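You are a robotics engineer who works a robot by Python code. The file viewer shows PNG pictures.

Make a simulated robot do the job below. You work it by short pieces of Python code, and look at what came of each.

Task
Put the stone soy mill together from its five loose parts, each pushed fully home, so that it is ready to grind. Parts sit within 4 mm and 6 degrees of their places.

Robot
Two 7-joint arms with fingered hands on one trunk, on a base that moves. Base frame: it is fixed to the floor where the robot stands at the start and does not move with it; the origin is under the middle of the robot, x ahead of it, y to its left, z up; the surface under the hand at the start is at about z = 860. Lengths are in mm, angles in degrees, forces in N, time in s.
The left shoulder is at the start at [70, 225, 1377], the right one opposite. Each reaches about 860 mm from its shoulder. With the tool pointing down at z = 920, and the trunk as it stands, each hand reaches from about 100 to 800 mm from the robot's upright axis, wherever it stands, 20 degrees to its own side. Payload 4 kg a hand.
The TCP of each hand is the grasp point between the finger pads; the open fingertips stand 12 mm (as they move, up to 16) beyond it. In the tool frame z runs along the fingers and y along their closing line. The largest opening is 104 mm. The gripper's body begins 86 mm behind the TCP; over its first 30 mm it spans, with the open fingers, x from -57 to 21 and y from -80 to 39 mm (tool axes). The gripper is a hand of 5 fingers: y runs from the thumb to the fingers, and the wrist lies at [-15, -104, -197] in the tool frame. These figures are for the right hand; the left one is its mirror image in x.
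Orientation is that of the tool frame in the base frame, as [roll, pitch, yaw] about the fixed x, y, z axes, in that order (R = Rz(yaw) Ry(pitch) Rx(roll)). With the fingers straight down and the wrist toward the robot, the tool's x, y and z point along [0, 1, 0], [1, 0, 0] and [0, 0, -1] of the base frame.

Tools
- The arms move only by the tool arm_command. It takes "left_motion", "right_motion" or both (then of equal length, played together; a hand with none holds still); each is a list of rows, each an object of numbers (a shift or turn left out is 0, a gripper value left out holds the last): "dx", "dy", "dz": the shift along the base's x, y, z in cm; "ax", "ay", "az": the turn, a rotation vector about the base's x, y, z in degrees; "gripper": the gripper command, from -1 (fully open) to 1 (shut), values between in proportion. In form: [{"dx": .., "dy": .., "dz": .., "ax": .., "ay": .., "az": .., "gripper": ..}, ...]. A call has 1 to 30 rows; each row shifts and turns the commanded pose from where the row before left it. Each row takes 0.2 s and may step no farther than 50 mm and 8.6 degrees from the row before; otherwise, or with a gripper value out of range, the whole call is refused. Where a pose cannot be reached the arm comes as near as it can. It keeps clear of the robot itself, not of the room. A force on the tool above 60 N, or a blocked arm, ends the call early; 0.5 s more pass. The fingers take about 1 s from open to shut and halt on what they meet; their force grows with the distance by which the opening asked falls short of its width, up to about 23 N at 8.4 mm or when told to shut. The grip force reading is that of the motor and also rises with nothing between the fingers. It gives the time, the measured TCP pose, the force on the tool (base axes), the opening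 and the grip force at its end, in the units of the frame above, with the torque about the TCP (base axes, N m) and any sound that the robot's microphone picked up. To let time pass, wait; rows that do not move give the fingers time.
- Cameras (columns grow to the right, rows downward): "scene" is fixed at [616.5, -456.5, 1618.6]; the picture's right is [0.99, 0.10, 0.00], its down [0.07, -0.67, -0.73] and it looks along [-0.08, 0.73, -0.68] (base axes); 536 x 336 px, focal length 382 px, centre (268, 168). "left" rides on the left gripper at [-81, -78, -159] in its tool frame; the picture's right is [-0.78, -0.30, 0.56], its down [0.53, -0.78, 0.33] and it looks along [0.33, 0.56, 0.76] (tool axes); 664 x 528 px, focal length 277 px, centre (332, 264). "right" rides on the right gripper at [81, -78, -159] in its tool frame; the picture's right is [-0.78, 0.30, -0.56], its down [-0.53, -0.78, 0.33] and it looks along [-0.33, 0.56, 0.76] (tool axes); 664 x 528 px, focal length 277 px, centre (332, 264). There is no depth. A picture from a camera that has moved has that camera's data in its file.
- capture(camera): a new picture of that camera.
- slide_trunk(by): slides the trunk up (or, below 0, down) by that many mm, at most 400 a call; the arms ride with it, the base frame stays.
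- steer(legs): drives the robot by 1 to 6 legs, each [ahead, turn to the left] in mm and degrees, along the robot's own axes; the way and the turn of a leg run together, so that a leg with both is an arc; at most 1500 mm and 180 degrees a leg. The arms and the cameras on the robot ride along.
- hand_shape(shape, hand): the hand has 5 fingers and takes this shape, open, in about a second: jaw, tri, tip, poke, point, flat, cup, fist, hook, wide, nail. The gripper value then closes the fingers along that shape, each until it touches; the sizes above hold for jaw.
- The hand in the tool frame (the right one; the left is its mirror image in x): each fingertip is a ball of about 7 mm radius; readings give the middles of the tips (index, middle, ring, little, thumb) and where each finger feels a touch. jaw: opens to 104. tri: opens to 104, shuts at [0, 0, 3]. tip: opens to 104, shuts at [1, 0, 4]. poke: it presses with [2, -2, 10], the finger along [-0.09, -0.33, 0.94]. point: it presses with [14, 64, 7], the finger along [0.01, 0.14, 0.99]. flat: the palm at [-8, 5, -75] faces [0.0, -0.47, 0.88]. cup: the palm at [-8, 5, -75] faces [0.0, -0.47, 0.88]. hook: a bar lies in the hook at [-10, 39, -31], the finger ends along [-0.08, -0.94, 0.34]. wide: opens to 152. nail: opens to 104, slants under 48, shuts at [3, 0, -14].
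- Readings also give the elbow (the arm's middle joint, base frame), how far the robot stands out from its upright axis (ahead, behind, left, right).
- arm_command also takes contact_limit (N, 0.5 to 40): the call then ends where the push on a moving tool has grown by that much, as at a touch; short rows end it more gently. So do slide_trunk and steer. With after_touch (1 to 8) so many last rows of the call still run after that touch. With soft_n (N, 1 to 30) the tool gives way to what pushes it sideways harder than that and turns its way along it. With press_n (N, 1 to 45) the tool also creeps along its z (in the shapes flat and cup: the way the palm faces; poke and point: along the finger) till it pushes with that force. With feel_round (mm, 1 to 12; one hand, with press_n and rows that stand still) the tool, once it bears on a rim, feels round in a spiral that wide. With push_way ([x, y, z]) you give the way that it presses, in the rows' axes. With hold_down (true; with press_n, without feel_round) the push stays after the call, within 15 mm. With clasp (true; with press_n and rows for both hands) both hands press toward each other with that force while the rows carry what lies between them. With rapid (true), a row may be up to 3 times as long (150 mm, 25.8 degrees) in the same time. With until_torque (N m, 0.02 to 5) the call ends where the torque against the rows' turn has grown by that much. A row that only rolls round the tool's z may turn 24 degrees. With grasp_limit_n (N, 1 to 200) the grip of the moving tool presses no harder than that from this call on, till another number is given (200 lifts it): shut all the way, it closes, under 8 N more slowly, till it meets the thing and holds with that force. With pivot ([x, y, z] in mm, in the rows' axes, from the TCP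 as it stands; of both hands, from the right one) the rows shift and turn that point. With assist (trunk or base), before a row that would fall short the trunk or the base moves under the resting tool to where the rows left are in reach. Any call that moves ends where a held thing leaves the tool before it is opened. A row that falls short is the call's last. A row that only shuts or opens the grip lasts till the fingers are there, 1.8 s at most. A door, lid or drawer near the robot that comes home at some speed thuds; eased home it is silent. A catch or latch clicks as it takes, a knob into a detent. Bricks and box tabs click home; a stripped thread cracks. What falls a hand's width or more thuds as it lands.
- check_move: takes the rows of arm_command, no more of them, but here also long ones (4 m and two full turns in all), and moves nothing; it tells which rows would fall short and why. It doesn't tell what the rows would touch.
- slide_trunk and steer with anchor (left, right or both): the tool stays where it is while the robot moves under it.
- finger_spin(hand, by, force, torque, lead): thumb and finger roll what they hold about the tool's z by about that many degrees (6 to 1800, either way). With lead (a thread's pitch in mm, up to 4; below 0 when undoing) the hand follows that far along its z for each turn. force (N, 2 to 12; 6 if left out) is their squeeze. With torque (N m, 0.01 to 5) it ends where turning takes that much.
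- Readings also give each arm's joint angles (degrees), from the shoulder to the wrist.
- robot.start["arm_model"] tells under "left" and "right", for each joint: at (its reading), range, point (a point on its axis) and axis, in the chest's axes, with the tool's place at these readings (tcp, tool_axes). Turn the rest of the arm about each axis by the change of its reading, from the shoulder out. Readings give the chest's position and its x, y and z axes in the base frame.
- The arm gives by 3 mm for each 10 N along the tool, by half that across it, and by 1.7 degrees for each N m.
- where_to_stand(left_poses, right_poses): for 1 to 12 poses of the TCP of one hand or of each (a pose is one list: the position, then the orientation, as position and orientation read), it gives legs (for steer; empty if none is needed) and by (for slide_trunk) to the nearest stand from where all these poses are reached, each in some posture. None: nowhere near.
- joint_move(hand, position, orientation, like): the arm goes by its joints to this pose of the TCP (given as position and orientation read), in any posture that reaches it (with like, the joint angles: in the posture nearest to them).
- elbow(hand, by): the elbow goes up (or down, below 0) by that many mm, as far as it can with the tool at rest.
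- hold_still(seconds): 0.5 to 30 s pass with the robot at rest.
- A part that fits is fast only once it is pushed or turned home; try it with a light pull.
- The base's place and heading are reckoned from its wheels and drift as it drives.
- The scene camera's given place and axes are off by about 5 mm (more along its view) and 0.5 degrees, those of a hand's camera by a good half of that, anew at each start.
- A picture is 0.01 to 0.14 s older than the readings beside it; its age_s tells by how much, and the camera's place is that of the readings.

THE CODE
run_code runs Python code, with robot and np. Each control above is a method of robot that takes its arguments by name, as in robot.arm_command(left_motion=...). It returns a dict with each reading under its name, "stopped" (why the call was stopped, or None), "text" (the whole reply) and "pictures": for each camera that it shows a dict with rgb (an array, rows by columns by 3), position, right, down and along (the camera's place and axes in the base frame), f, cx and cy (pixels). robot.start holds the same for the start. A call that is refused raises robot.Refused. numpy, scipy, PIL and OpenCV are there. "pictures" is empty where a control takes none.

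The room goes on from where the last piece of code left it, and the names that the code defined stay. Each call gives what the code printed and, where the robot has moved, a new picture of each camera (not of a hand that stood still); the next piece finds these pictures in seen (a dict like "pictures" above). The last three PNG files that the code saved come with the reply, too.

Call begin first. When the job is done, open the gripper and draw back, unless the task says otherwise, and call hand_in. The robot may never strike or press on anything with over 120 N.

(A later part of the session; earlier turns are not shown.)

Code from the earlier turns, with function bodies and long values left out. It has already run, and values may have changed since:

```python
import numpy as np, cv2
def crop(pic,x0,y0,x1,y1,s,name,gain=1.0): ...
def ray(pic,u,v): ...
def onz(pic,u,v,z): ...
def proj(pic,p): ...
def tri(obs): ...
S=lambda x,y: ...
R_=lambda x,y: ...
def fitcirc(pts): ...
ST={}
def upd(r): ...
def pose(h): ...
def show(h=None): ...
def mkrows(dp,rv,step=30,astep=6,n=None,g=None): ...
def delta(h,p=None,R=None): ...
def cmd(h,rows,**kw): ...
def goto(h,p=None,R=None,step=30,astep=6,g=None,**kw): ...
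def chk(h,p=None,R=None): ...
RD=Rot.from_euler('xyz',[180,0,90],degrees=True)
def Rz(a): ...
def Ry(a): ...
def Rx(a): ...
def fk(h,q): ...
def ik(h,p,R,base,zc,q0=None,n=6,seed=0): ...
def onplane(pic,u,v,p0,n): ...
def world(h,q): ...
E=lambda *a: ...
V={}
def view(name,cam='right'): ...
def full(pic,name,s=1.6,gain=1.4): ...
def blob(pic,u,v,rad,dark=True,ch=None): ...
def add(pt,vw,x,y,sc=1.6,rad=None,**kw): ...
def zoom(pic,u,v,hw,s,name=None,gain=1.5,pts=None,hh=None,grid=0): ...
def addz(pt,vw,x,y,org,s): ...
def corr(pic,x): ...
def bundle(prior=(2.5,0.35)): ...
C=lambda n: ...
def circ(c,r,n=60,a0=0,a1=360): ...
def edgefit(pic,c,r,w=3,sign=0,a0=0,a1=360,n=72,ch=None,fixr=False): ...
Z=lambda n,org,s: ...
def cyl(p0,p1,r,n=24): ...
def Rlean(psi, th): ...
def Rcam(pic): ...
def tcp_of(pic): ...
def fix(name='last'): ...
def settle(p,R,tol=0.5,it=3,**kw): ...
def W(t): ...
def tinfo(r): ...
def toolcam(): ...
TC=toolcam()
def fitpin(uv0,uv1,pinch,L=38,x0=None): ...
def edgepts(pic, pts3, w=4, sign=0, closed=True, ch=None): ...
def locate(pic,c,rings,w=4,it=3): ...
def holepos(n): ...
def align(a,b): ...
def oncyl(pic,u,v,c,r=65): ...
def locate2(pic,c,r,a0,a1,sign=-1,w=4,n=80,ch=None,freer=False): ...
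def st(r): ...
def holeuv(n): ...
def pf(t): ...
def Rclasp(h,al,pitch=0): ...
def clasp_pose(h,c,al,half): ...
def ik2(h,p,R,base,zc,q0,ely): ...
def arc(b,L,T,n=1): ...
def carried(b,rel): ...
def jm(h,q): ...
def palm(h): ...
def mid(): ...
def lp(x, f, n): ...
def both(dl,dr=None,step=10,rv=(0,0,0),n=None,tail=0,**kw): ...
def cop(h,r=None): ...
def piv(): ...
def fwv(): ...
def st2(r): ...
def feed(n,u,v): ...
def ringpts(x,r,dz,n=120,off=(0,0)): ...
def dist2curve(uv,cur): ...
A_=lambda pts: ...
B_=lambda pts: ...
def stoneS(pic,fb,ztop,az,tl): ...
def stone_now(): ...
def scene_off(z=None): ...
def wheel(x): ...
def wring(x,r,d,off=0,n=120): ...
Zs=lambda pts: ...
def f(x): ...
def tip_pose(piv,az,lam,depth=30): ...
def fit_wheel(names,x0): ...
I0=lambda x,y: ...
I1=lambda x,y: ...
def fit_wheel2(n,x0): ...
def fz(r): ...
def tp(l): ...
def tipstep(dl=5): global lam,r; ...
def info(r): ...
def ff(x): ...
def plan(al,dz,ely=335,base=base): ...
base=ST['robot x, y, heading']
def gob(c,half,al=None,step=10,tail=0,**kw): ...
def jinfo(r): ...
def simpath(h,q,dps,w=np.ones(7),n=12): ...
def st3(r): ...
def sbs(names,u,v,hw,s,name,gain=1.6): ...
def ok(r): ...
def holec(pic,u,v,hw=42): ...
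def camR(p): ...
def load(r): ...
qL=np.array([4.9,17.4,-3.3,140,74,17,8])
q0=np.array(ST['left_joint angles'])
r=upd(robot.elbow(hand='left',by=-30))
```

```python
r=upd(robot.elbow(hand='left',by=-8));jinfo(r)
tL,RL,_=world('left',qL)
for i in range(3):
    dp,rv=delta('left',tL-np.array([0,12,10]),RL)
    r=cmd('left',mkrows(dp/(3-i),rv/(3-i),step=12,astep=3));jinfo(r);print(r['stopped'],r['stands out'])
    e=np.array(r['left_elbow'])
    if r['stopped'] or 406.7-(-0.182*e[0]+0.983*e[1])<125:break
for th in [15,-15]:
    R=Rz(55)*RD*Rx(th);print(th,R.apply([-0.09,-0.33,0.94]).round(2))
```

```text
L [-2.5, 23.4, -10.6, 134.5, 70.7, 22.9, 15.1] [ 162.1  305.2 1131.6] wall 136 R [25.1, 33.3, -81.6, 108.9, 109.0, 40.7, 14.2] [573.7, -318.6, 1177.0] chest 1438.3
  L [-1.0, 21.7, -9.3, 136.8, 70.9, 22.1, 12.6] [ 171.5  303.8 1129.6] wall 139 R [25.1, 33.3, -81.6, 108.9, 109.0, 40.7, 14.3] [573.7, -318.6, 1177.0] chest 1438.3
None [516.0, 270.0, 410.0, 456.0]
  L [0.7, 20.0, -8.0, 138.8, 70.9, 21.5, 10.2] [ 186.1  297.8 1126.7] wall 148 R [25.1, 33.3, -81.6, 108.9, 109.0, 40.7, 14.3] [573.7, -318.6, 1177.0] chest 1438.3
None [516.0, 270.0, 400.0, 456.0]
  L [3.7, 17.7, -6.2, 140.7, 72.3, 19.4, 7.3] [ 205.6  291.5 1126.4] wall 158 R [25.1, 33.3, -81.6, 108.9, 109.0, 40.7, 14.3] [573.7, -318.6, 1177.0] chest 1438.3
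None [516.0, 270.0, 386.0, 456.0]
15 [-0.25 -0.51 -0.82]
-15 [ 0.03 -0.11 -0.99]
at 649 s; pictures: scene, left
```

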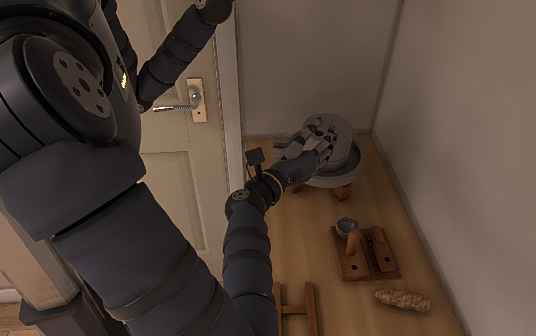

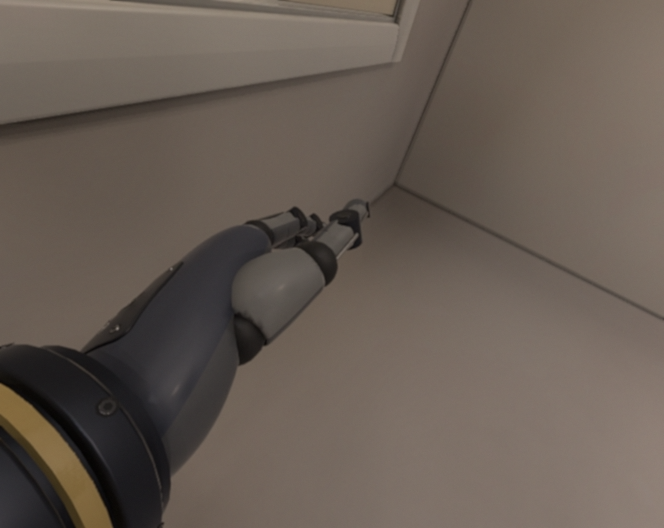

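```python
RP=Rz(55)*RD*Rx(-15)
for nm,p in [('free',[620,90,1110]),('hole0',[654,307,1026]),('holem',[640,335,1026]),('hole1',[672,370,1026])]:
    print(nm)
    for o in sorted(ik('right',p,RP,base,1440,q0=[50,20,-80,80,30,-60,40],n=4),key=lambda o:-o[0])[:3]:print('   ',o)
r=cmd('right',mkrows([20,-110,20],[0,0,0],step=20));jinfo(r)
r=upd(robot.hand_shape(shape='poke',hand='right'))
sol=ik('right',[620,90,1110],RP,base,1440,q0=[50,20,-80,80,30,-60,40],n=1);print(sol)
r=upd(robot.joint_move(hand='right',position=[620,90,1110],orientation=RP.as_euler('xyz',degrees=True).tolist(),like=sol[0][1].tolist()));print(r['stopped']);jinfo(r)
r=cmd('right',[{'gripper':0.5}]*2)
view('a');full(V['a'],'a.png')
```

```text
free
    (10, array([ 26.,  38., -63., 134.,   5., -69.,  47.]), array([ 589., -342., 1200.]))
    (10, array([ 25.,  37., -62., 134.,   5., -69.,  46.]), array([ 583., -341., 1195.]))
    (10, array([ 39.,  41., -76., 134.,   5., -68.,  59.]), array([ 631., -340., 1240.]))
hole0
    (28, array([ 43.,   5., -77.,  83.,   2., -55.,  56.]), array([ 606., -135., 1202.]))
    (28, array([ 43.,   5., -77.,  83.,   2., -55.,  56.]), array([ 606., -135., 1202.]))
    (28, array([ 48.,   5., -84.,  83.,   4., -54.,  62.]), array([ 624., -132., 1221.]))
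holem
    (23, array([ 45.,  -0., -80.,  78.,   2., -55.,  58.]), array([ 600., -106., 1210.]))
    (23, array([ 45.,  -0., -80.,  78.,   2., -55.,  58.]), array([ 600., -106., 1210.]))
    (23, array([ 45.,  -0., -80.,  78.,   2., -55.,  59.]), array([ 601., -106., 1210.]))
hole1
    (17, array([ 51.,  -6., -81.,  65.,   7., -48.,  58.]), array([ 604.,  -70., 1236.]))
    (16, array([ 47.,  -7., -76.,  65.,   5., -48.,  53.]), array([ 592.,  -72., 1223.]))
  L [3.7, 17.7, -6.3, 140.6, 72.2, 19.5, 7.4] [ 205.6  291.5 1126.4] wall 158 R [22.0, 53.7, -80.7, 120.2, 98.3, 39.9, 28.7] [574.1, -420.8, 1245.1] chest 1438.2
[(10, array([ 26.,  38., -63., 134.,   5., -69.,  47.]), array([ 589., -342., 1200.]))]
None
  L [3.5, 18.1, -6.5, 140.5, 71.8, 20.0, 7.8] [ 202.8  292.8 1124.7] wall 156 R [24.9, 37.0, -61.2, 134.2, 5.7, -70.0, 45.5] [585.5, -340.0, 1195.0] chest 1437.8
at 661 s; pictures: scene, right, a.png
```

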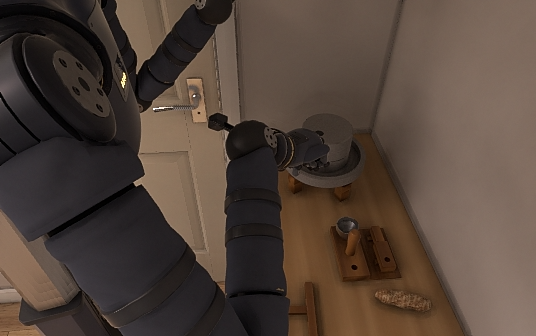

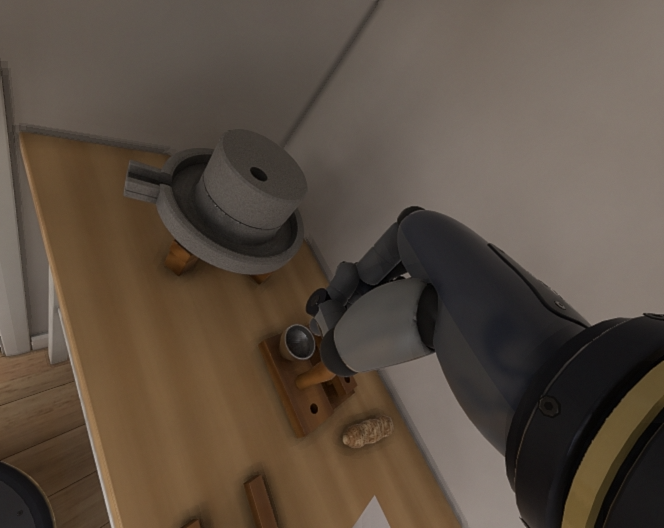

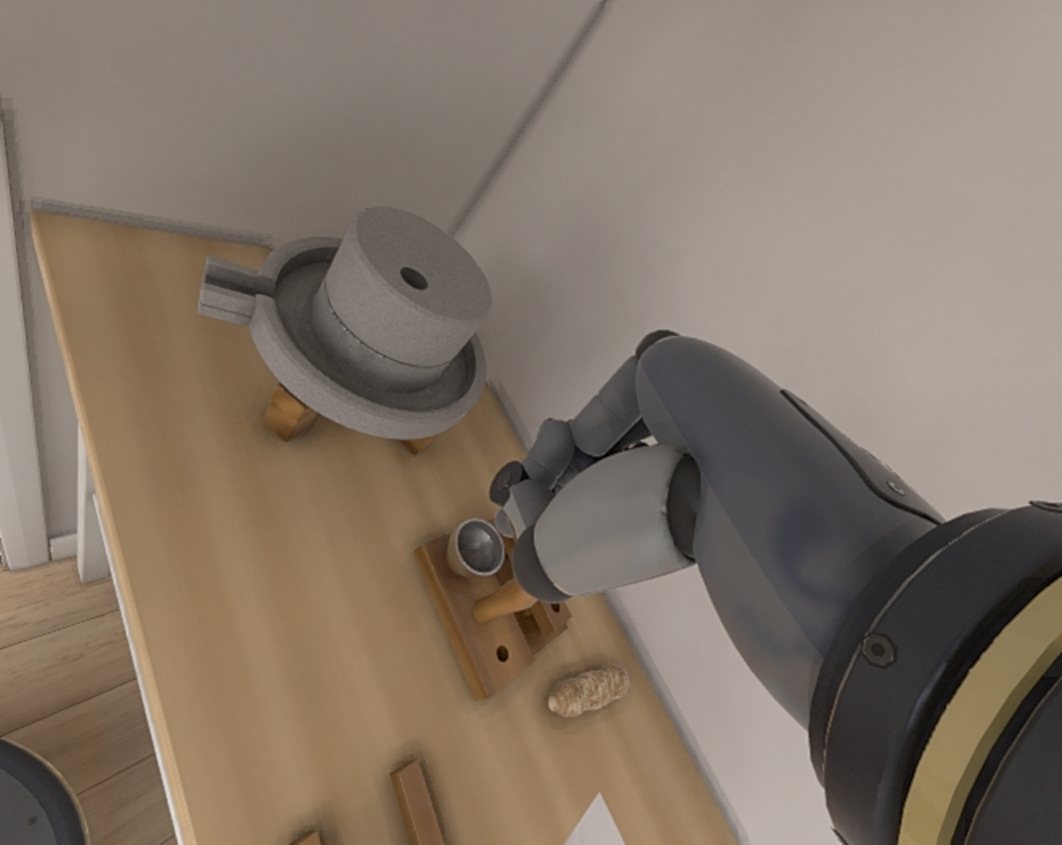

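```python
print(ST['right_fingertips'],ST['right_finger_force'])
r=upd(robot.hand_shape(shape='jaw',hand='right'));print(r['right_fingertips'])
r=upd(robot.hand_shape(shape='poke',hand='right'));print(r['right_fingertips'])
r=goto('right',[650,265,1090],RP,step=20);jinfo(r);print(r['right_fingertips'])
view('a');pic=C('a');full(V['a'],'a.png')
```

```text
[[3.8, -12.1, -2.1], [-9.0, -3.3, -46.5], [-25.4, -7.1, -55.9], [-37.4, -7.4, -62.3], [15.9, 7.1, -38.6]] 0.1
[[4.4, 53.1, 5.7], [-11.7, 51.8, 3.3], [-28.6, 51.3, 1.8], [-44.2, 49.2, -14.8], [0.1, -55.7, 2.4]]
[[1.6, 3.0, 3.9], [-8.7, -4.5, -42.2], [-25.0, -6.4, -51.3], [-39.1, -8.8, -54.3], [13.5, -0.2, -37.5]]
  L [3.7, 17.7, -6.3, 140.6, 72.2, 19.5, 7.4] [ 207.6  294.9 1122.9] wall 155 R [36.3, 8.8, -64.5, 101.1, 3.9, -66.7, 42.4] [589.9, -167.6, 1176.1] chest 1437.2
[[1.5, 0.1, 2.9], [-8.9, -4.5, -47.8], [-25.1, -7.3, -54.3], [-36.8, -8.8, -61.5], [5.9, -3.0, -41.0]]
at 666 s; pictures: scene, right, a.png
```

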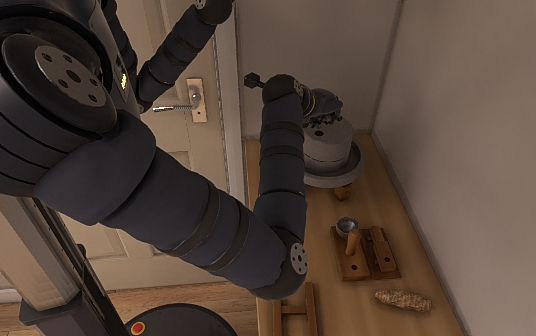

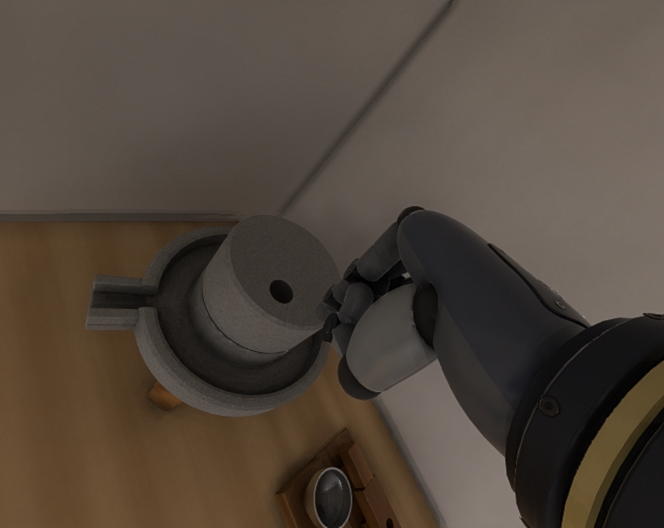

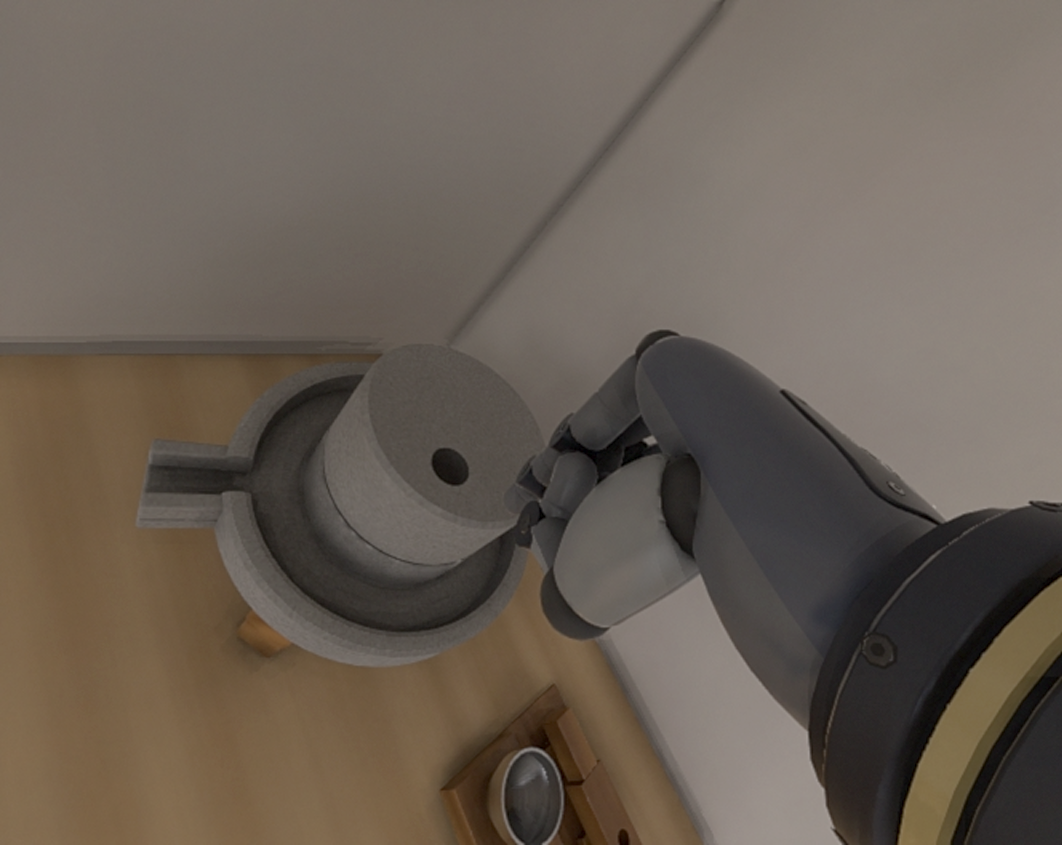

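```python
pic=C('a')
ZT=1036.0
FH=onz(pic,450/1.6,466/1.6,ZT);x,res,pts=edgefit(pic,FH,11.75,w=3,sign=1);print(x,res);FH=np.array([x[0],x[1],ZT])
x,res,pts=edgefit(pic,[675,335,ZT],62,w=3,sign=1,a0=120,a1=270);print(x,res)
ST_C=np.array([675,335,ZT]);d_=FH-ST_C;print(np.linalg.norm(d_),np.degrees(np.arctan2(d_[1],d_[0])))
zoom(pic,260,300,110,4,'a.png',pts=proj(pic,np.r_[circ(ST_C,62),circ(ST_C-[0,0,60],65),circ(FH,11.75,20),circ([675,335,955],97)]))
tip=np.array([1.8,-0.5,2.7])
tgt=FH-RP.apply(tip);tgt[2]=1060
r=goto('right',tgt,RP,step=15);jinfo(r)
view('b');pic=C('b')
FH2=onz(pic,*proj(pic,FH),ZT);x,res,pts=edgefit(pic,FH2,11.75,w=3,sign=1,a0=120,a1=330);print(x,res)
zoom(pic,320,310,80,5,'b.png',pts=proj(pic,np.r_[circ(FH,11.75,24),[W(r['right_fingertips'][0])]]))
```

```text
[656.35 309.35  11.66] 0.11
[682.89 336.76  67.2 ] 0.39
31.713482937072648 -126.0207319362504
a.png origin 150 190 scale 4
  L [3.6, 17.7, -6.3, 140.6, 72.2, 19.5, 7.4] [ 207.6  294.9 1122.9] wall 155 R [37.4, 1.9, -65.4, 87.0, 2.0, -59.5, 42.6] [579.2, -133.5, 1181.1] chest 1436.3
[657.18 309.66  11.83] 0.12
b.png origin 240 230 scale 5
at 667 s; pictures: scene, right, a.png, b.png
```

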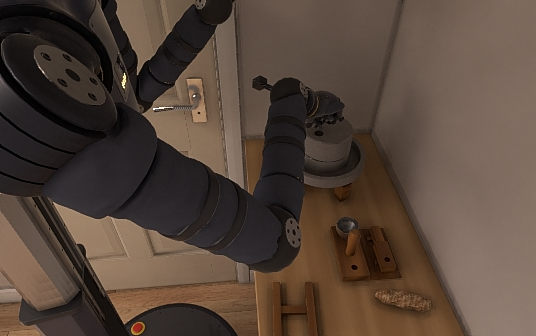

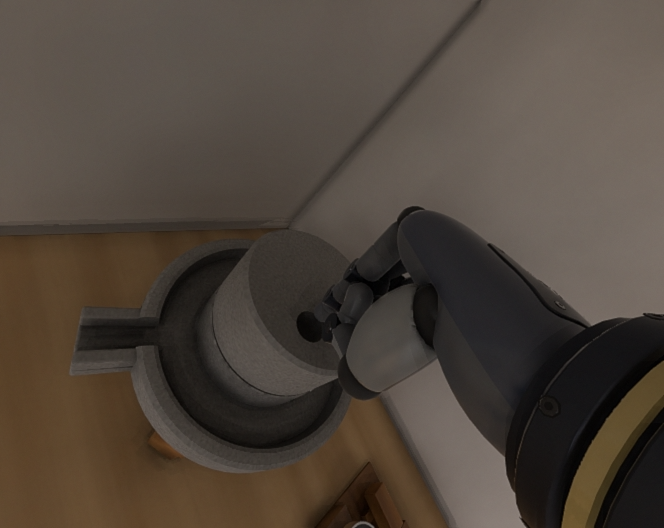

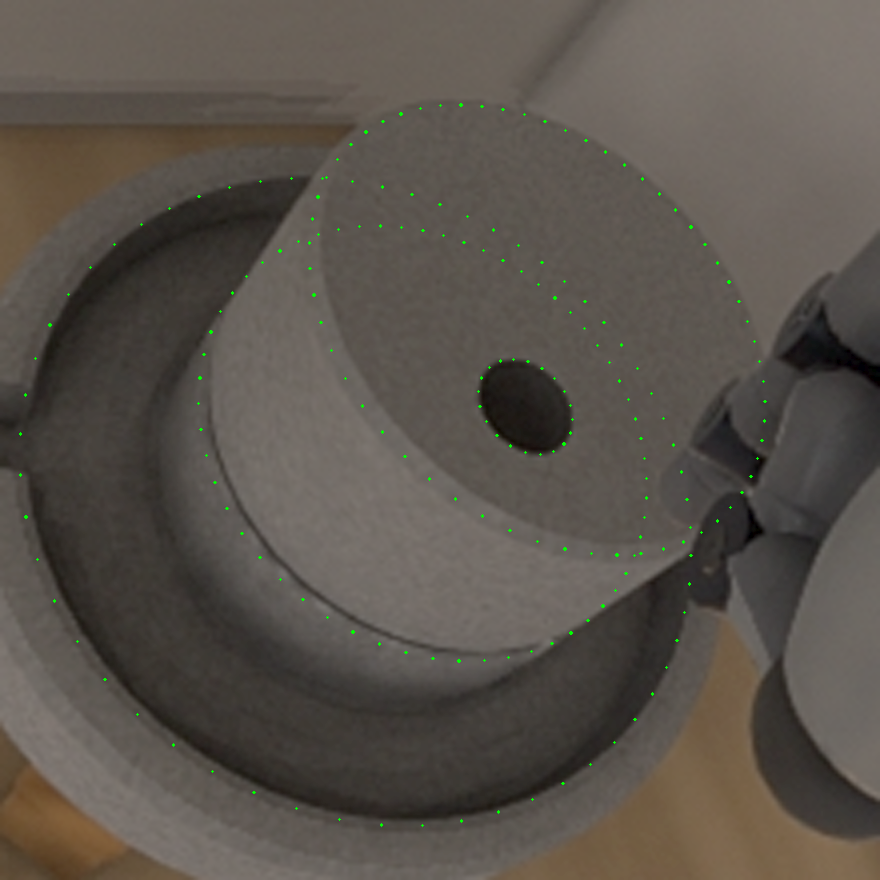

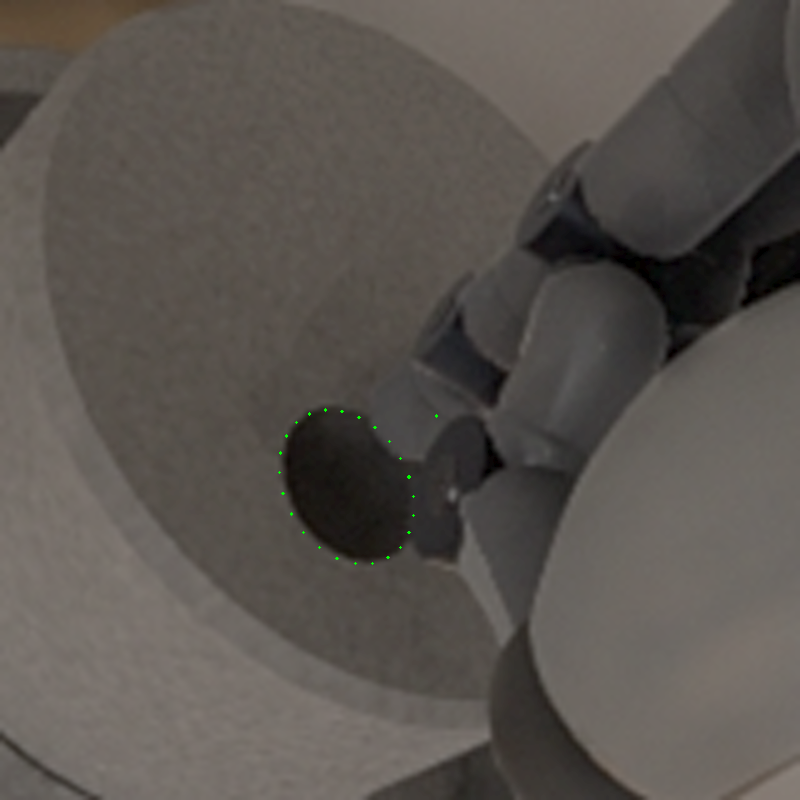

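```python
ST_C=np.array([676.8,337.0,ZT]);FH=np.array([657,309.5,ZT])
tgt=FH-RP.apply(tip);tgt[2]=1030
r=goto('right',tgt,RP,step=6,contact_limit=4);st(r)
def arcrows(a0,a1,rad=35,da=4):
    n=int(np.ceil(abs(a1-a0)/da));A=np.radians(np.linspace(a0,a1,n+1));P=np.c_[rad*np.cos(A),rad*np.sin(A)]
    return [dict(dx=d[0]/10,dy=d[1]/10) for d in np.diff(P,axis=0)]
if not r['stopped']:
    a0=234
    for a1 in [214,194,170]:
        r=cmd('right',arcrows(a0,a1,34.5)+[{}]*2);st(r);a0=a1
        if r['stopped'] or np.linalg.norm(r['right_mean force'])>18:break
jinfo(r)
view('b');zoom(V['b'],280,310,140,3,'b.png')
```

```text
668.7 [658.6, 308.2, 1032.4] [164.9, 0.1, 145.0] None [0.01, 0.01, 0.0] 0.1 0.1 None None
670.6 [651.4, 312.8, 1030.8] [165.0, 0.0, 144.7] [4.27, -6.44, 1.96] [0.05, 0.02, -0.01] 0.1 0.1 [[6.9, 4.7, -2.2], None, None, None, None] None
672.5 [647.2, 319.1, 1030.8] [165.0, 0.2, 144.6] [5.41, -15.63, 2.07] [0.1, 0.02, 0.01] 0.1 0.0 [[5.8, 4.0, -3.4], None, None, None, None] None
674.5 [643.9, 334.3, 1029.2] [165.2, 0.1, 144.8] [-1.29, -16.22, 1.33] [-0.02, 0.01, 0.01] 0.1 0.2 [[4.4, 6.5, 2.8], None, None, None, None] None
  L [3.6, 17.8, -6.3, 140.6, 72.1, 19.7, 7.6] [ 206.   290.5 1124.4] wall 159 R [44.5, -0.9, -77.7, 77.8, 2.3, -55.3, 55.9] [593.7, -104.7, 1206.5] chest 1437.0
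b.png origin 140 170 scale 3
at 675 s; pictures: scene, right, left, b.png
```

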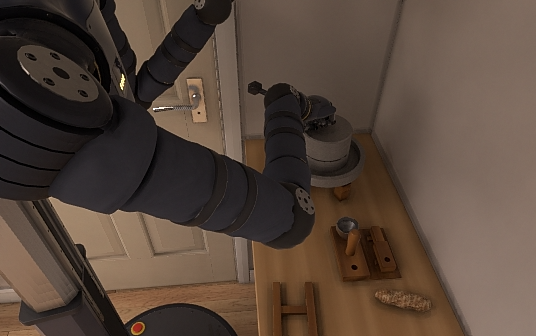

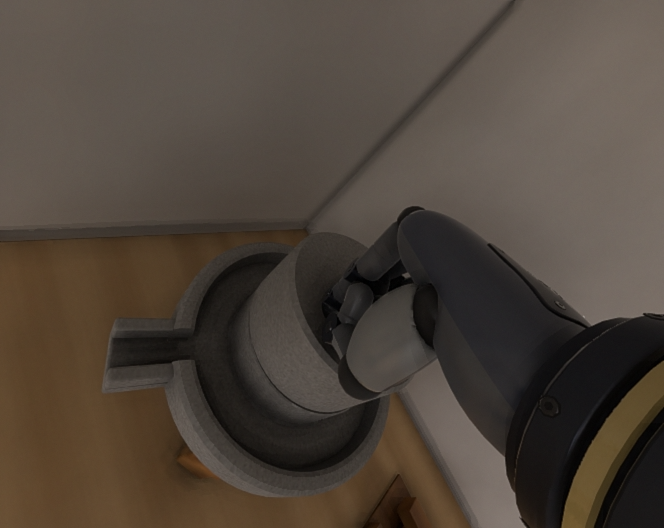

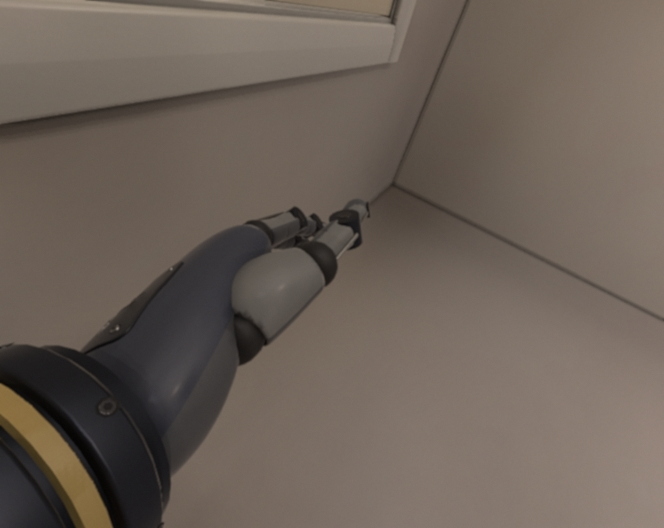

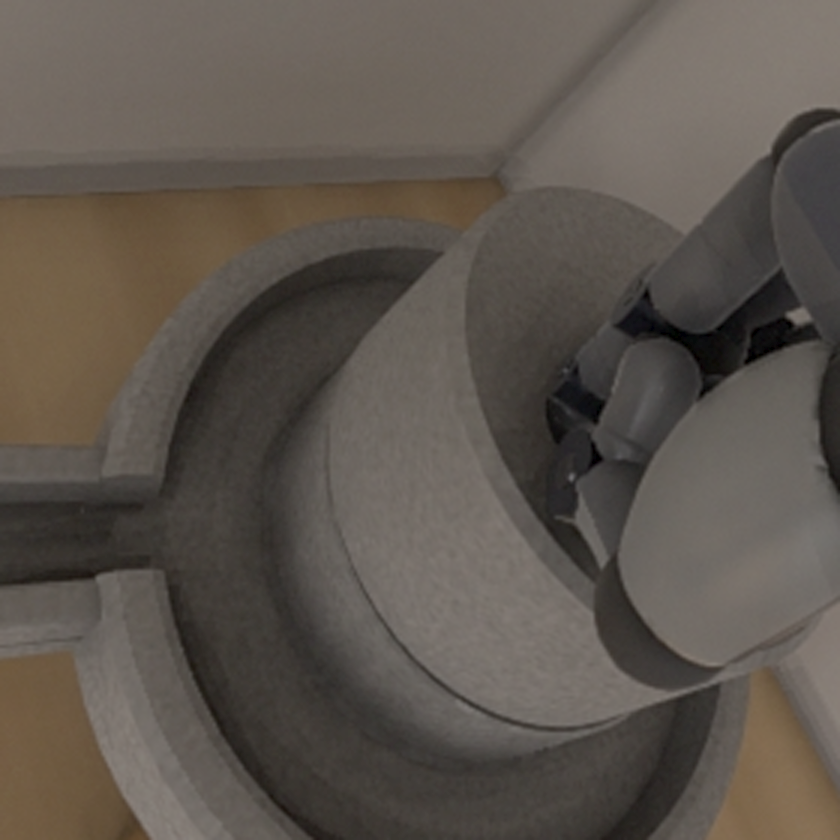

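```python
def haz(r):
    t=W(r['right_fingertips'][0])-ST_C;F=np.array(r['right_mean force']);F[2]=0
    h=t+4.0*F/np.linalg.norm(F);return round(np.degrees(np.arctan2(h[1],h[0])),1),round(np.linalg.norm(h[:2]),1)
print(haz(r))
for a1 in [145,120,100,88]:
    r=cmd('right',arcrows(a0,a1,35.5)+[{}]*2);st(r);a0=a1;print(haz(r))
    if r['stopped'] or np.linalg.norm(r['right_mean force'])>24 or haz(r)[0]<106:break
jinfo(r)
```

```text
(np.float64(-171.4), np.float64(34.5))
676.4 [647.5, 347.5, 1030.1] [165.2, 0.2, 144.9] [-4.76, -15.92, 0.08] [0.0, 0.0, -0.01] 0.1 0.1 [[3.1, 6.4, 2.5], None, None, None, None] None
(np.float64(168.6), np.float64(34.2))
678.7 [654.2, 360.4, 1030.8] [164.9, -0.3, 145.0] [-9.91, -15.42, 2.77] [-0.05, -0.01, 0.05] 0.1 0.1 [[2.2, 4.9, -1.5], None, None, None, None] None
(np.float64(148.1), np.float64(35.0))
680.7 [662.9, 369.9, 1033.1] [164.8, -0.4, 145.2] [-13.31, -7.4, 3.9] [0.08, -0.04, 0.04] 0.1 0.1 [[2.5, 1.8, -2.7], None, None, None, None] None
(np.float64(131.3), np.float64(37.1))
681.9 [665.6, 371.8, 1034.0] [164.8, -0.5, 145.3] [-16.01, -3.96, 3.01] [0.01, 0.0, 0.03] 0.1 0.1 [[1.8, -2.2, -2.1], None, None, None, None] None
(np.float64(130.9), np.float64(36.5))
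  L [3.4, 18.1, -6.5, 140.5, 71.7, 20.1, 7.9] [ 203.9  296.4 1124.8] wall 152 R [54.5, -5.4, -86.2, 65.7, 10.4, -47.4, 62.2] [616.0, -65.7, 1248.1] chest 1438.7
at 682 s; pictures: scene, right, left
```

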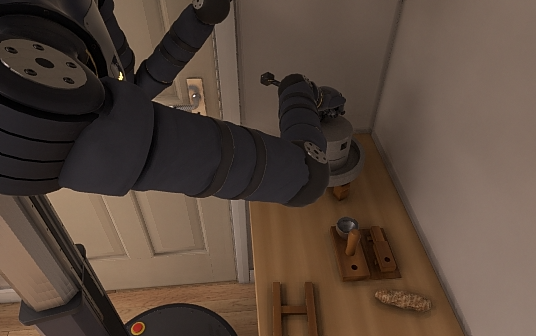

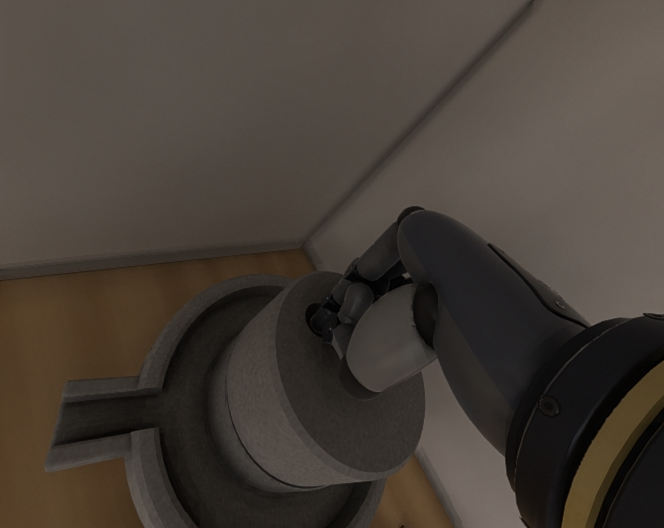

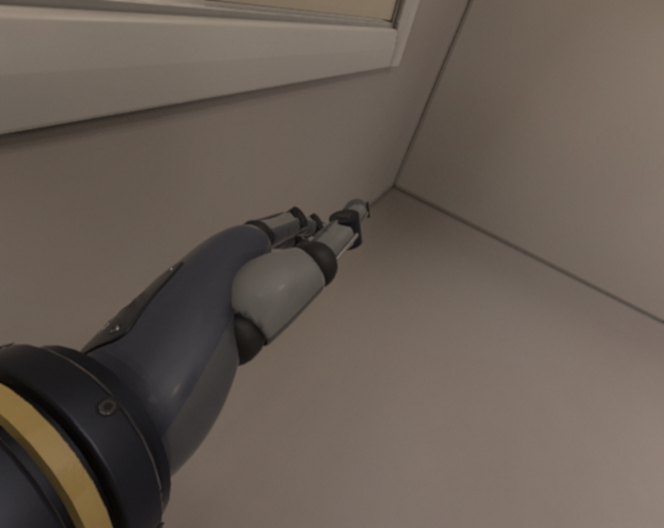

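```python
r=cmd('right',mkrows([0,0,-3],[0,0,0],n=2)+[{}]*2);st(r)
for i in range(6):
    az,rad=haz(r);t_=np.radians(az-90-4);dd=np.array([np.cos(t_),np.sin(t_),0])*4.5
    r=cmd('right',mkrows(dd,[0,0,0],n=2)+[{}]*2);st(r);print(haz(r),r['right_fingertips'][0])
    if r['stopped'] or np.linalg.norm(r['right_mean force'])>24 or haz(r)[0]<112:break
F=np.array(r['right_mean force']);F[2]=0
r=cmd('right',mkrows(F/np.linalg.norm(F)*10,[0,0,0],n=3)+[{}]*2);st(r)
for i in range(3):
    F=np.array(r['right_mean force']);F[2]=0
    if np.linalg.norm(F)<1.5:break
    r=cmd('right',mkrows(F/np.linalg.norm(F)*3,[0,0,0],n=1)+[{}]*2);st(r)
r=cmd('right',mkrows([0,0,35],[0,0,0],n=6)+[{}]*2);st(r);jinfo(r)
```

```text
683.2 [666.7, 368.9, 1031.3] [164.8, -0.5, 145.3] [-18.21, -6.77, 4.45] [-0.19, -0.1, -0.07] 0.1 0.1 [[-2.0, 2.4, 0.5], None, None, None, None] None
684.6 [670.7, 371.1, 1031.4] [165.0, -0.5, 145.3] [-17.64, -10.9, 2.85] [0.01, 0.0, -0.01] 0.1 0.1 [[-2.6, 4.1, 2.4], None, None, None, None] None
(np.float64(113.5), np.float64(35.1)) [3.8, -3.0, 2.0]
685.9 [674.3, 371.3, 1030.7] [165.1, -0.5, 145.3] [-18.0, -10.89, 3.58] [-0.05, 0.02, -0.02] 0.1 0.0 [[-2.6, 2.9, 2.0], None, None, None, None] None
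(np.float64(107.8), np.float64(34.1)) [3.8, -3.0, 2.0]
687.4 [669.5, 366.3, 1030.9] [164.8, -0.3, 145.1] [-13.53, -11.46, 4.45] [0.11, -0.11, -0.01] 0.1 0.1 [[-1.4, 11.7, -1.9], None, None, None, None] None
688.5 [671.0, 367.5, 1029.5] [164.8, -0.3, 145.1] [-7.1, -3.16, 3.32] [0.01, -0.07, 0.07] 0.1 0.0 [[-1.4, 10.9, -4.1], None, None, None, None] None
689.6 [673.2, 367.7, 1027.7] [164.9, -0.1, 144.9] [-2.05, 1.65, 0.69] [0.01, -0.01, 0.06] 0.1 0.0 [[-2.0, -0.5, -1.9], None, None, None, None] None
690.8 [673.4, 367.6, 1027.3] [164.9, 0.0, 144.8] [-0.21, 1.65, -0.19] [0.0, 0.0, -0.01] 0.1 0.0 [[-2.0, -6.8, -0.3], None, None, None, None] None
692.7 [673.0, 368.4, 1064.3] [164.9, 0.0, 144.8] [0.05, 0.2, 0.0] [0.0, -0.03, 0.02] 0.1 0.1 None None
  L [3.4, 18.2, -6.6, 140.5, 71.6, 20.2, 8.0] [ 203.9  296.4 1124.8] wall 152 R [56.9, -3.7, -85.1, 71.2, 12.7, -52.5, 61.3] [630.7, -72.3, 1257.2] chest 1439.0
at 693 s; pictures: scene, right, left
```

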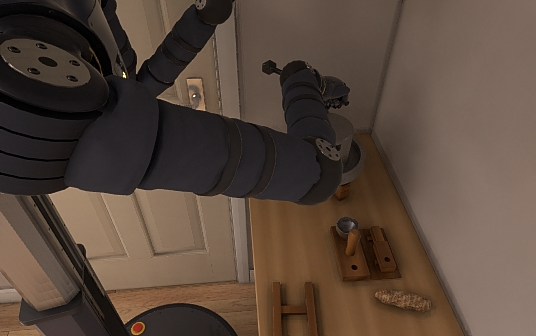

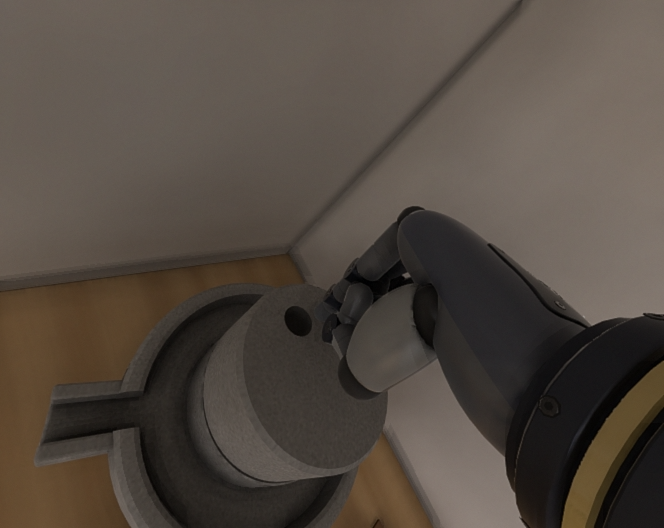

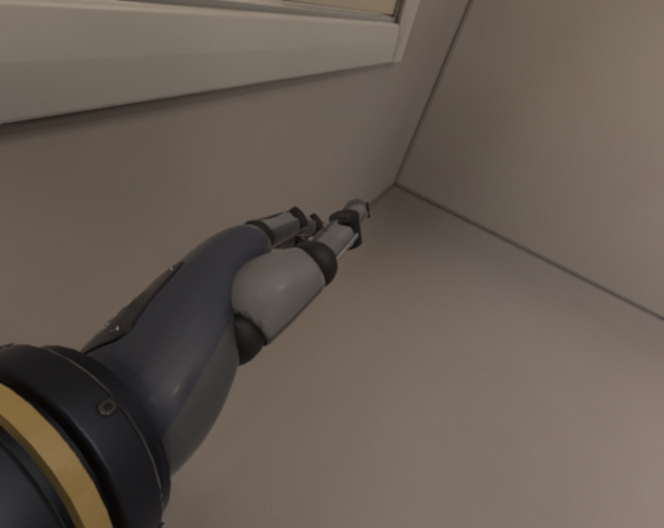

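```python
tgt=ST_C-RP.apply(tip);tgt[2]=1056
r=goto('right',tgt,RP,step=10)
r=cmd('right',mkrows([0,0,-16],[0,0,0],n=8),contact_limit=3);st(r);print(W(r['right_fingertips'][0]))
r=cmd('right',[{}]*10,press_n=18,push_way=[0,0,-1]);st(r);print(W(r['right_fingertips'][0]))
r=cmd('right',mkrows([0,0,35],[0,0,0],n=4));st(r)
RI=Rz(18)*RD
r=goto('right',[715,215,1075],RI,step=15,astep=4);jinfo(r)
r=upd(robot.hand_shape(shape='jaw',hand='right'))
r=goto('right',[722,190,1030],RI,step=15,astep=4,g=0);jinfo(r)
view('s1');full(V['s1'],'a.png')
```

```text
695.7 [676.8, 334.0, 1047.9] [165.0, -0.1, 145.3] None [-0.02, 0.02, -0.03] 0.1 0.0 [[3.2, -1.4, 8.9], None, None, None, None] stopped in row 6 (right hand): the force on the tool changed by as much as was asked; the commanded pose now lies on the row's line, as far along as the tool got
[ 675.15402237  335.49671532 1044.87665733]
698.0 [676.4, 334.8, 1046.9] [164.1, -0.2, 145.3] [1.34, -2.94, 15.58] [0.14, -0.03, -0.02] 0.1 0.2 [[4.2, 4.3, 10.7], None, None, None, None] None
[ 675.44669971  336.77738885 1044.1997867 ]
699.2 [676.3, 337.1, 1071.5] [165.0, -0.1, 145.3] None [-0.04, 0.01, 0.0] 0.1 0.1 None None
  L [3.6, 17.9, -6.4, 140.6, 72.0, 19.7, 7.6] [ 204.9  294.3 1122.7] wall 155 R [53.9, 8.5, -75.4, 89.7, 17.9, -90.1, 78.7] [652.5, -137.6, 1250.4] chest 1436.6
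  L [3.6, 17.9, -6.5, 140.6, 71.9, 19.8, 7.6] [ 204.7  295.2 1124.7] wall 154 R [50.5, 12.8, -78.0, 90.1, 15.0, -84.5, 80.0] [647.6, -166.2, 1233.2] chest 1438.3
at 704 s; pictures: scene, right, a.png
```

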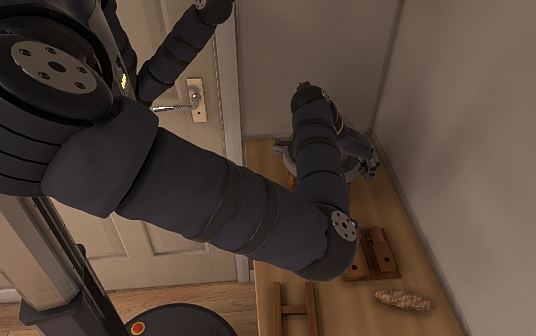

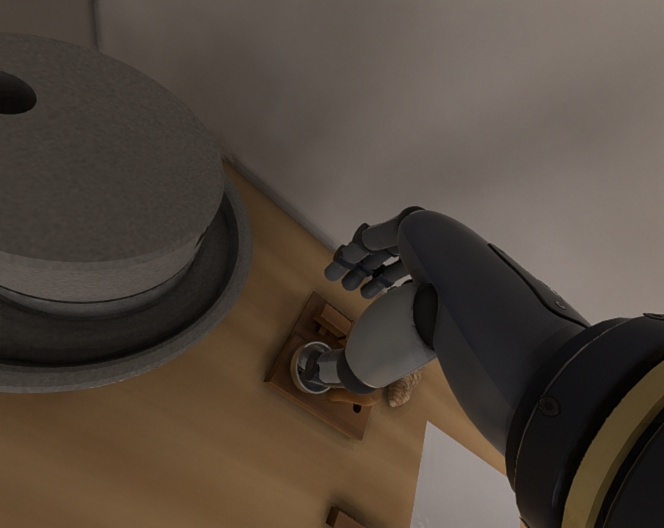

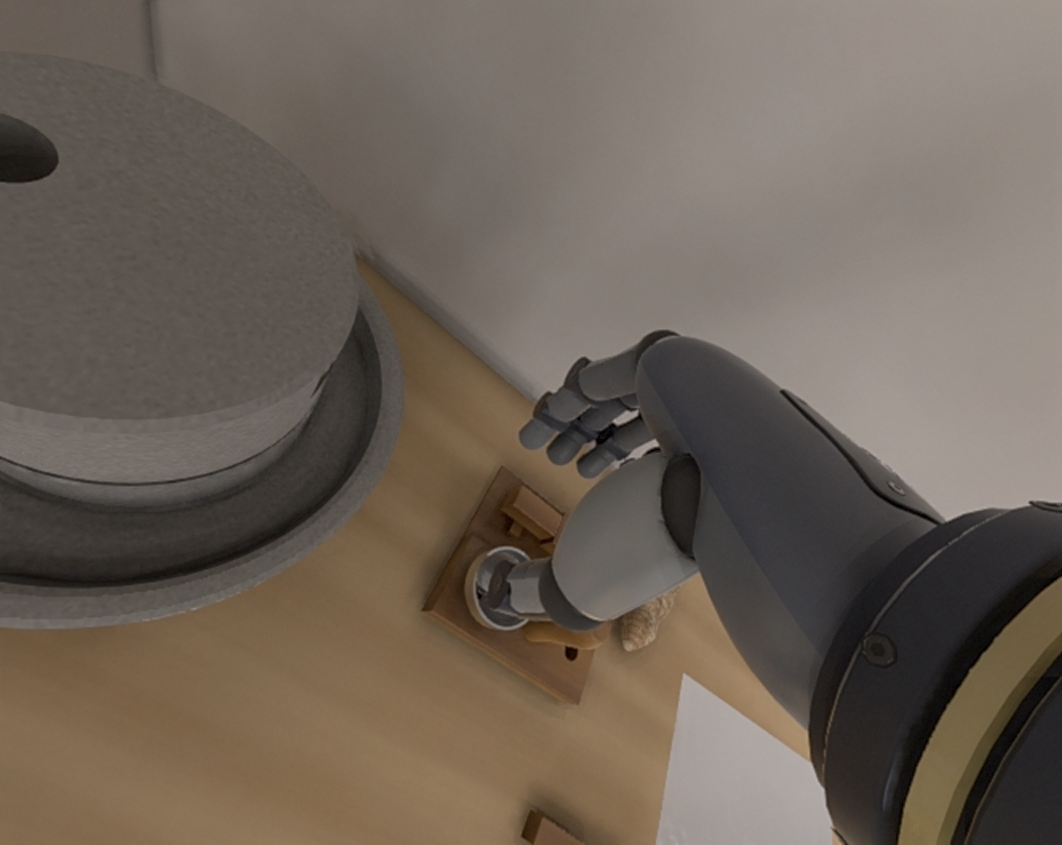

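```python
r=goto('right',[770,125,1000],RI,step=15,astep=4,g=0);jinfo(r)
view('s2');pic=C('s2');full(V['s2'],'a.png')
so=ST_C+65*np.array([np.cos(np.radians(-72)),np.sin(np.radians(-72)),0])-[0,0,21.5];print(so,proj(pic,so))
u,v=proj(pic,so);zoom(pic,u,v,50,9,'b.png',gain=1.8)
```

```text
L [3.5, 18.1, -6.5, 140.5, 71.8, 20.0, 7.8] [ 205.   294.5 1126.6] wall 155 R [48.0, 23.5, -76.9, 91.2, 15.7, -74.9, 77.6] [655.8, -231.7, 1232.9] chest 1438.8
[ 696.88610463  275.18132644 1014.5       ] [  4.599018   156.09222754]
b.png origin 0 106 scale 9
at 706 s; pictures: scene, right, a.png, b.png
```

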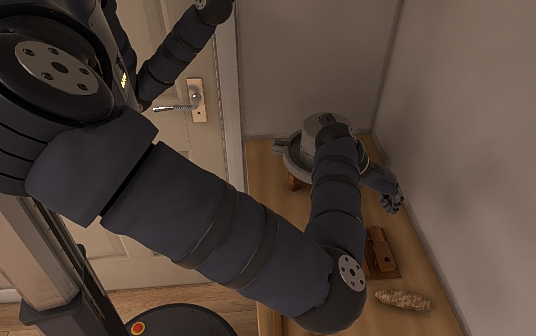

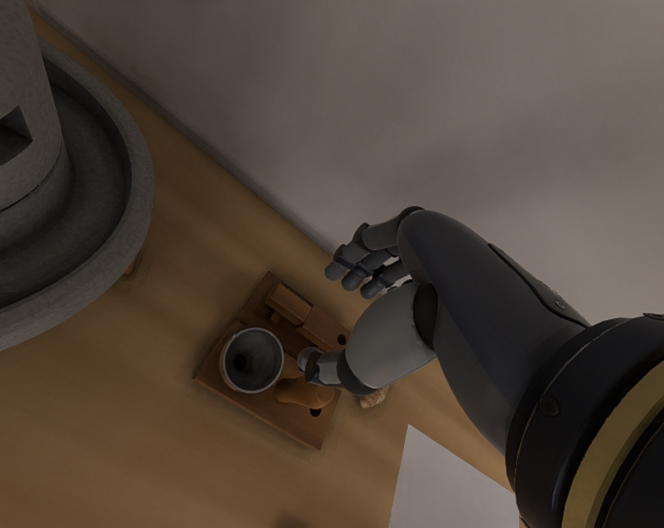

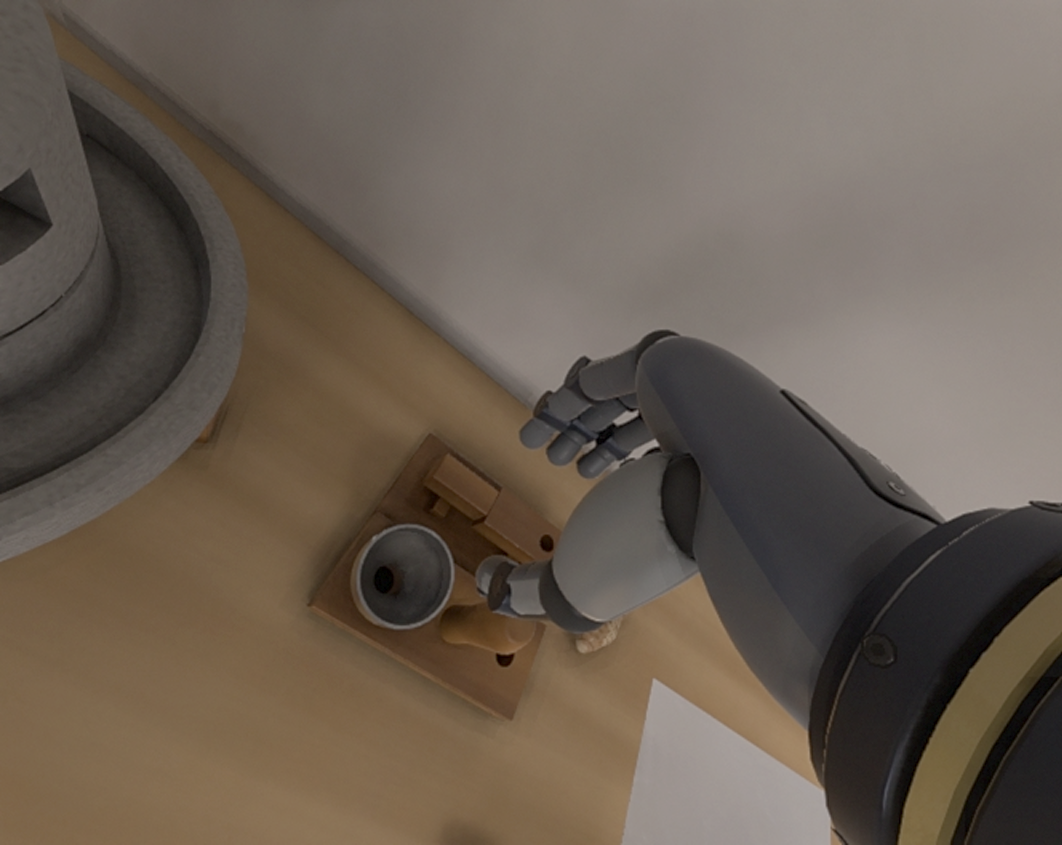

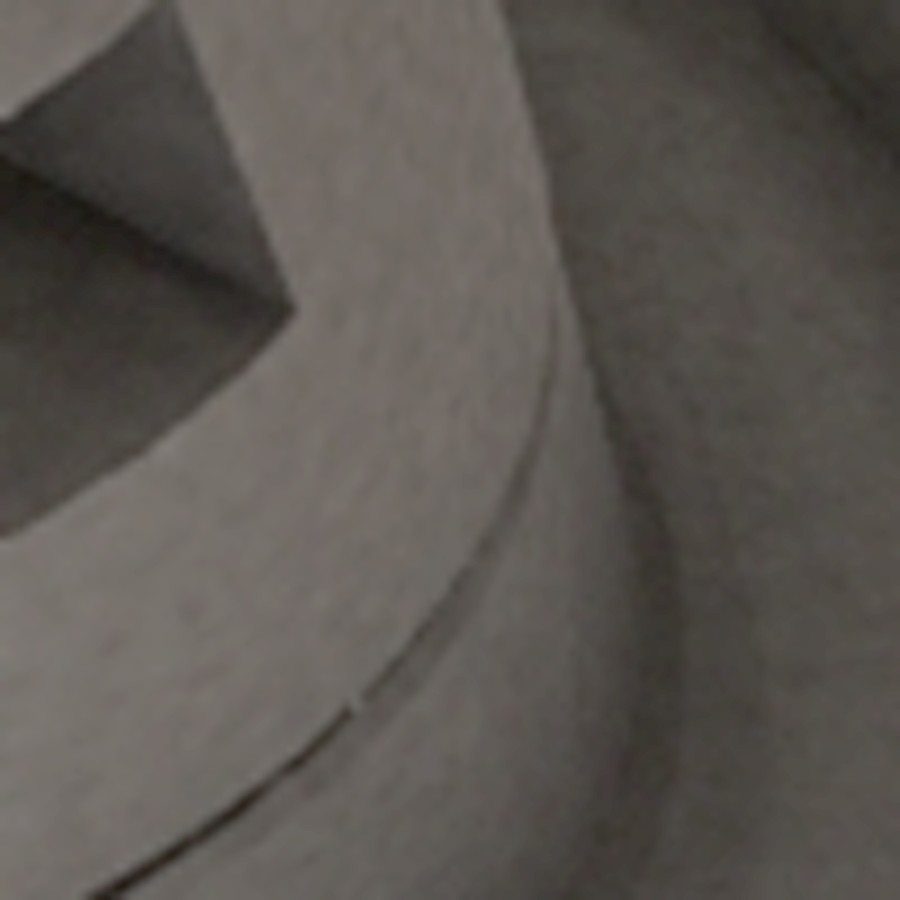

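```python
def vcam(p,R):
    return dict(position=np.array(p)+R.apply(TC['position']),right=R.apply(TC['right']),down=R.apply(TC['down']),along=R.apply(TC['along']),f=TC['f'],cx=332,cy=264)
for p,R in [([770,190,1000],Rz(55)*RD*Rx(-15)),([790,200,990],Rz(65)*RD*Rx(-20)),([760,160,1000],Rz(45)*RD*Rx(-10))]:
    vc=vcam(p,R);print(vc['position'].round(),proj(vc,so).round(),proj(vc,ST_C).round(),ik('right',p,R,base,1440,q0=ST['right_joint angles'],n=1))
r=goto('right',[790,190,995],Rz(62)*RD*Rx(-18),step=15,astep=5,g=0);jinfo(r)
view('s3');pic=C('s3');full(V['s3'],'a.png')
u,v=proj(pic,so);zoom(pic,u,v,40,12,'b.png',gain=1.8)
```

```text
[ 639.  141. 1131.] [209. 179.] [171.  67.] [(46, array([ 40.,  23., -68.,  86.,  14., -40.,  41.]), array([ 628., -243., 1207.]))]
[ 665.  119. 1110.] [204. 159.] [185.  59.] [(47, array([ 44.,  24., -74.,  77.,  27., -22.,  28.]), array([ 644., -242., 1224.]))]
[ 631.  143. 1140.] [189. 150.] [127.  25.] [(47, array([ 37.,  24., -66.,  92.,  10., -53.,  49.]), array([ 618., -252., 1199.]))]
  L [3.6, 17.8, -6.4, 140.6, 72.1, 19.6, 7.4] [ 204.8  293.6 1125.6] wall 155 R [53.5, 27.4, -87.4, 81.4, 16.0, -24.9, 52.6] [673.8, -246.4, 1259.9] chest 1436.8
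b.png origin 154 121 scale 12
at 708 s; pictures: scene, right, a.png, b.png
```

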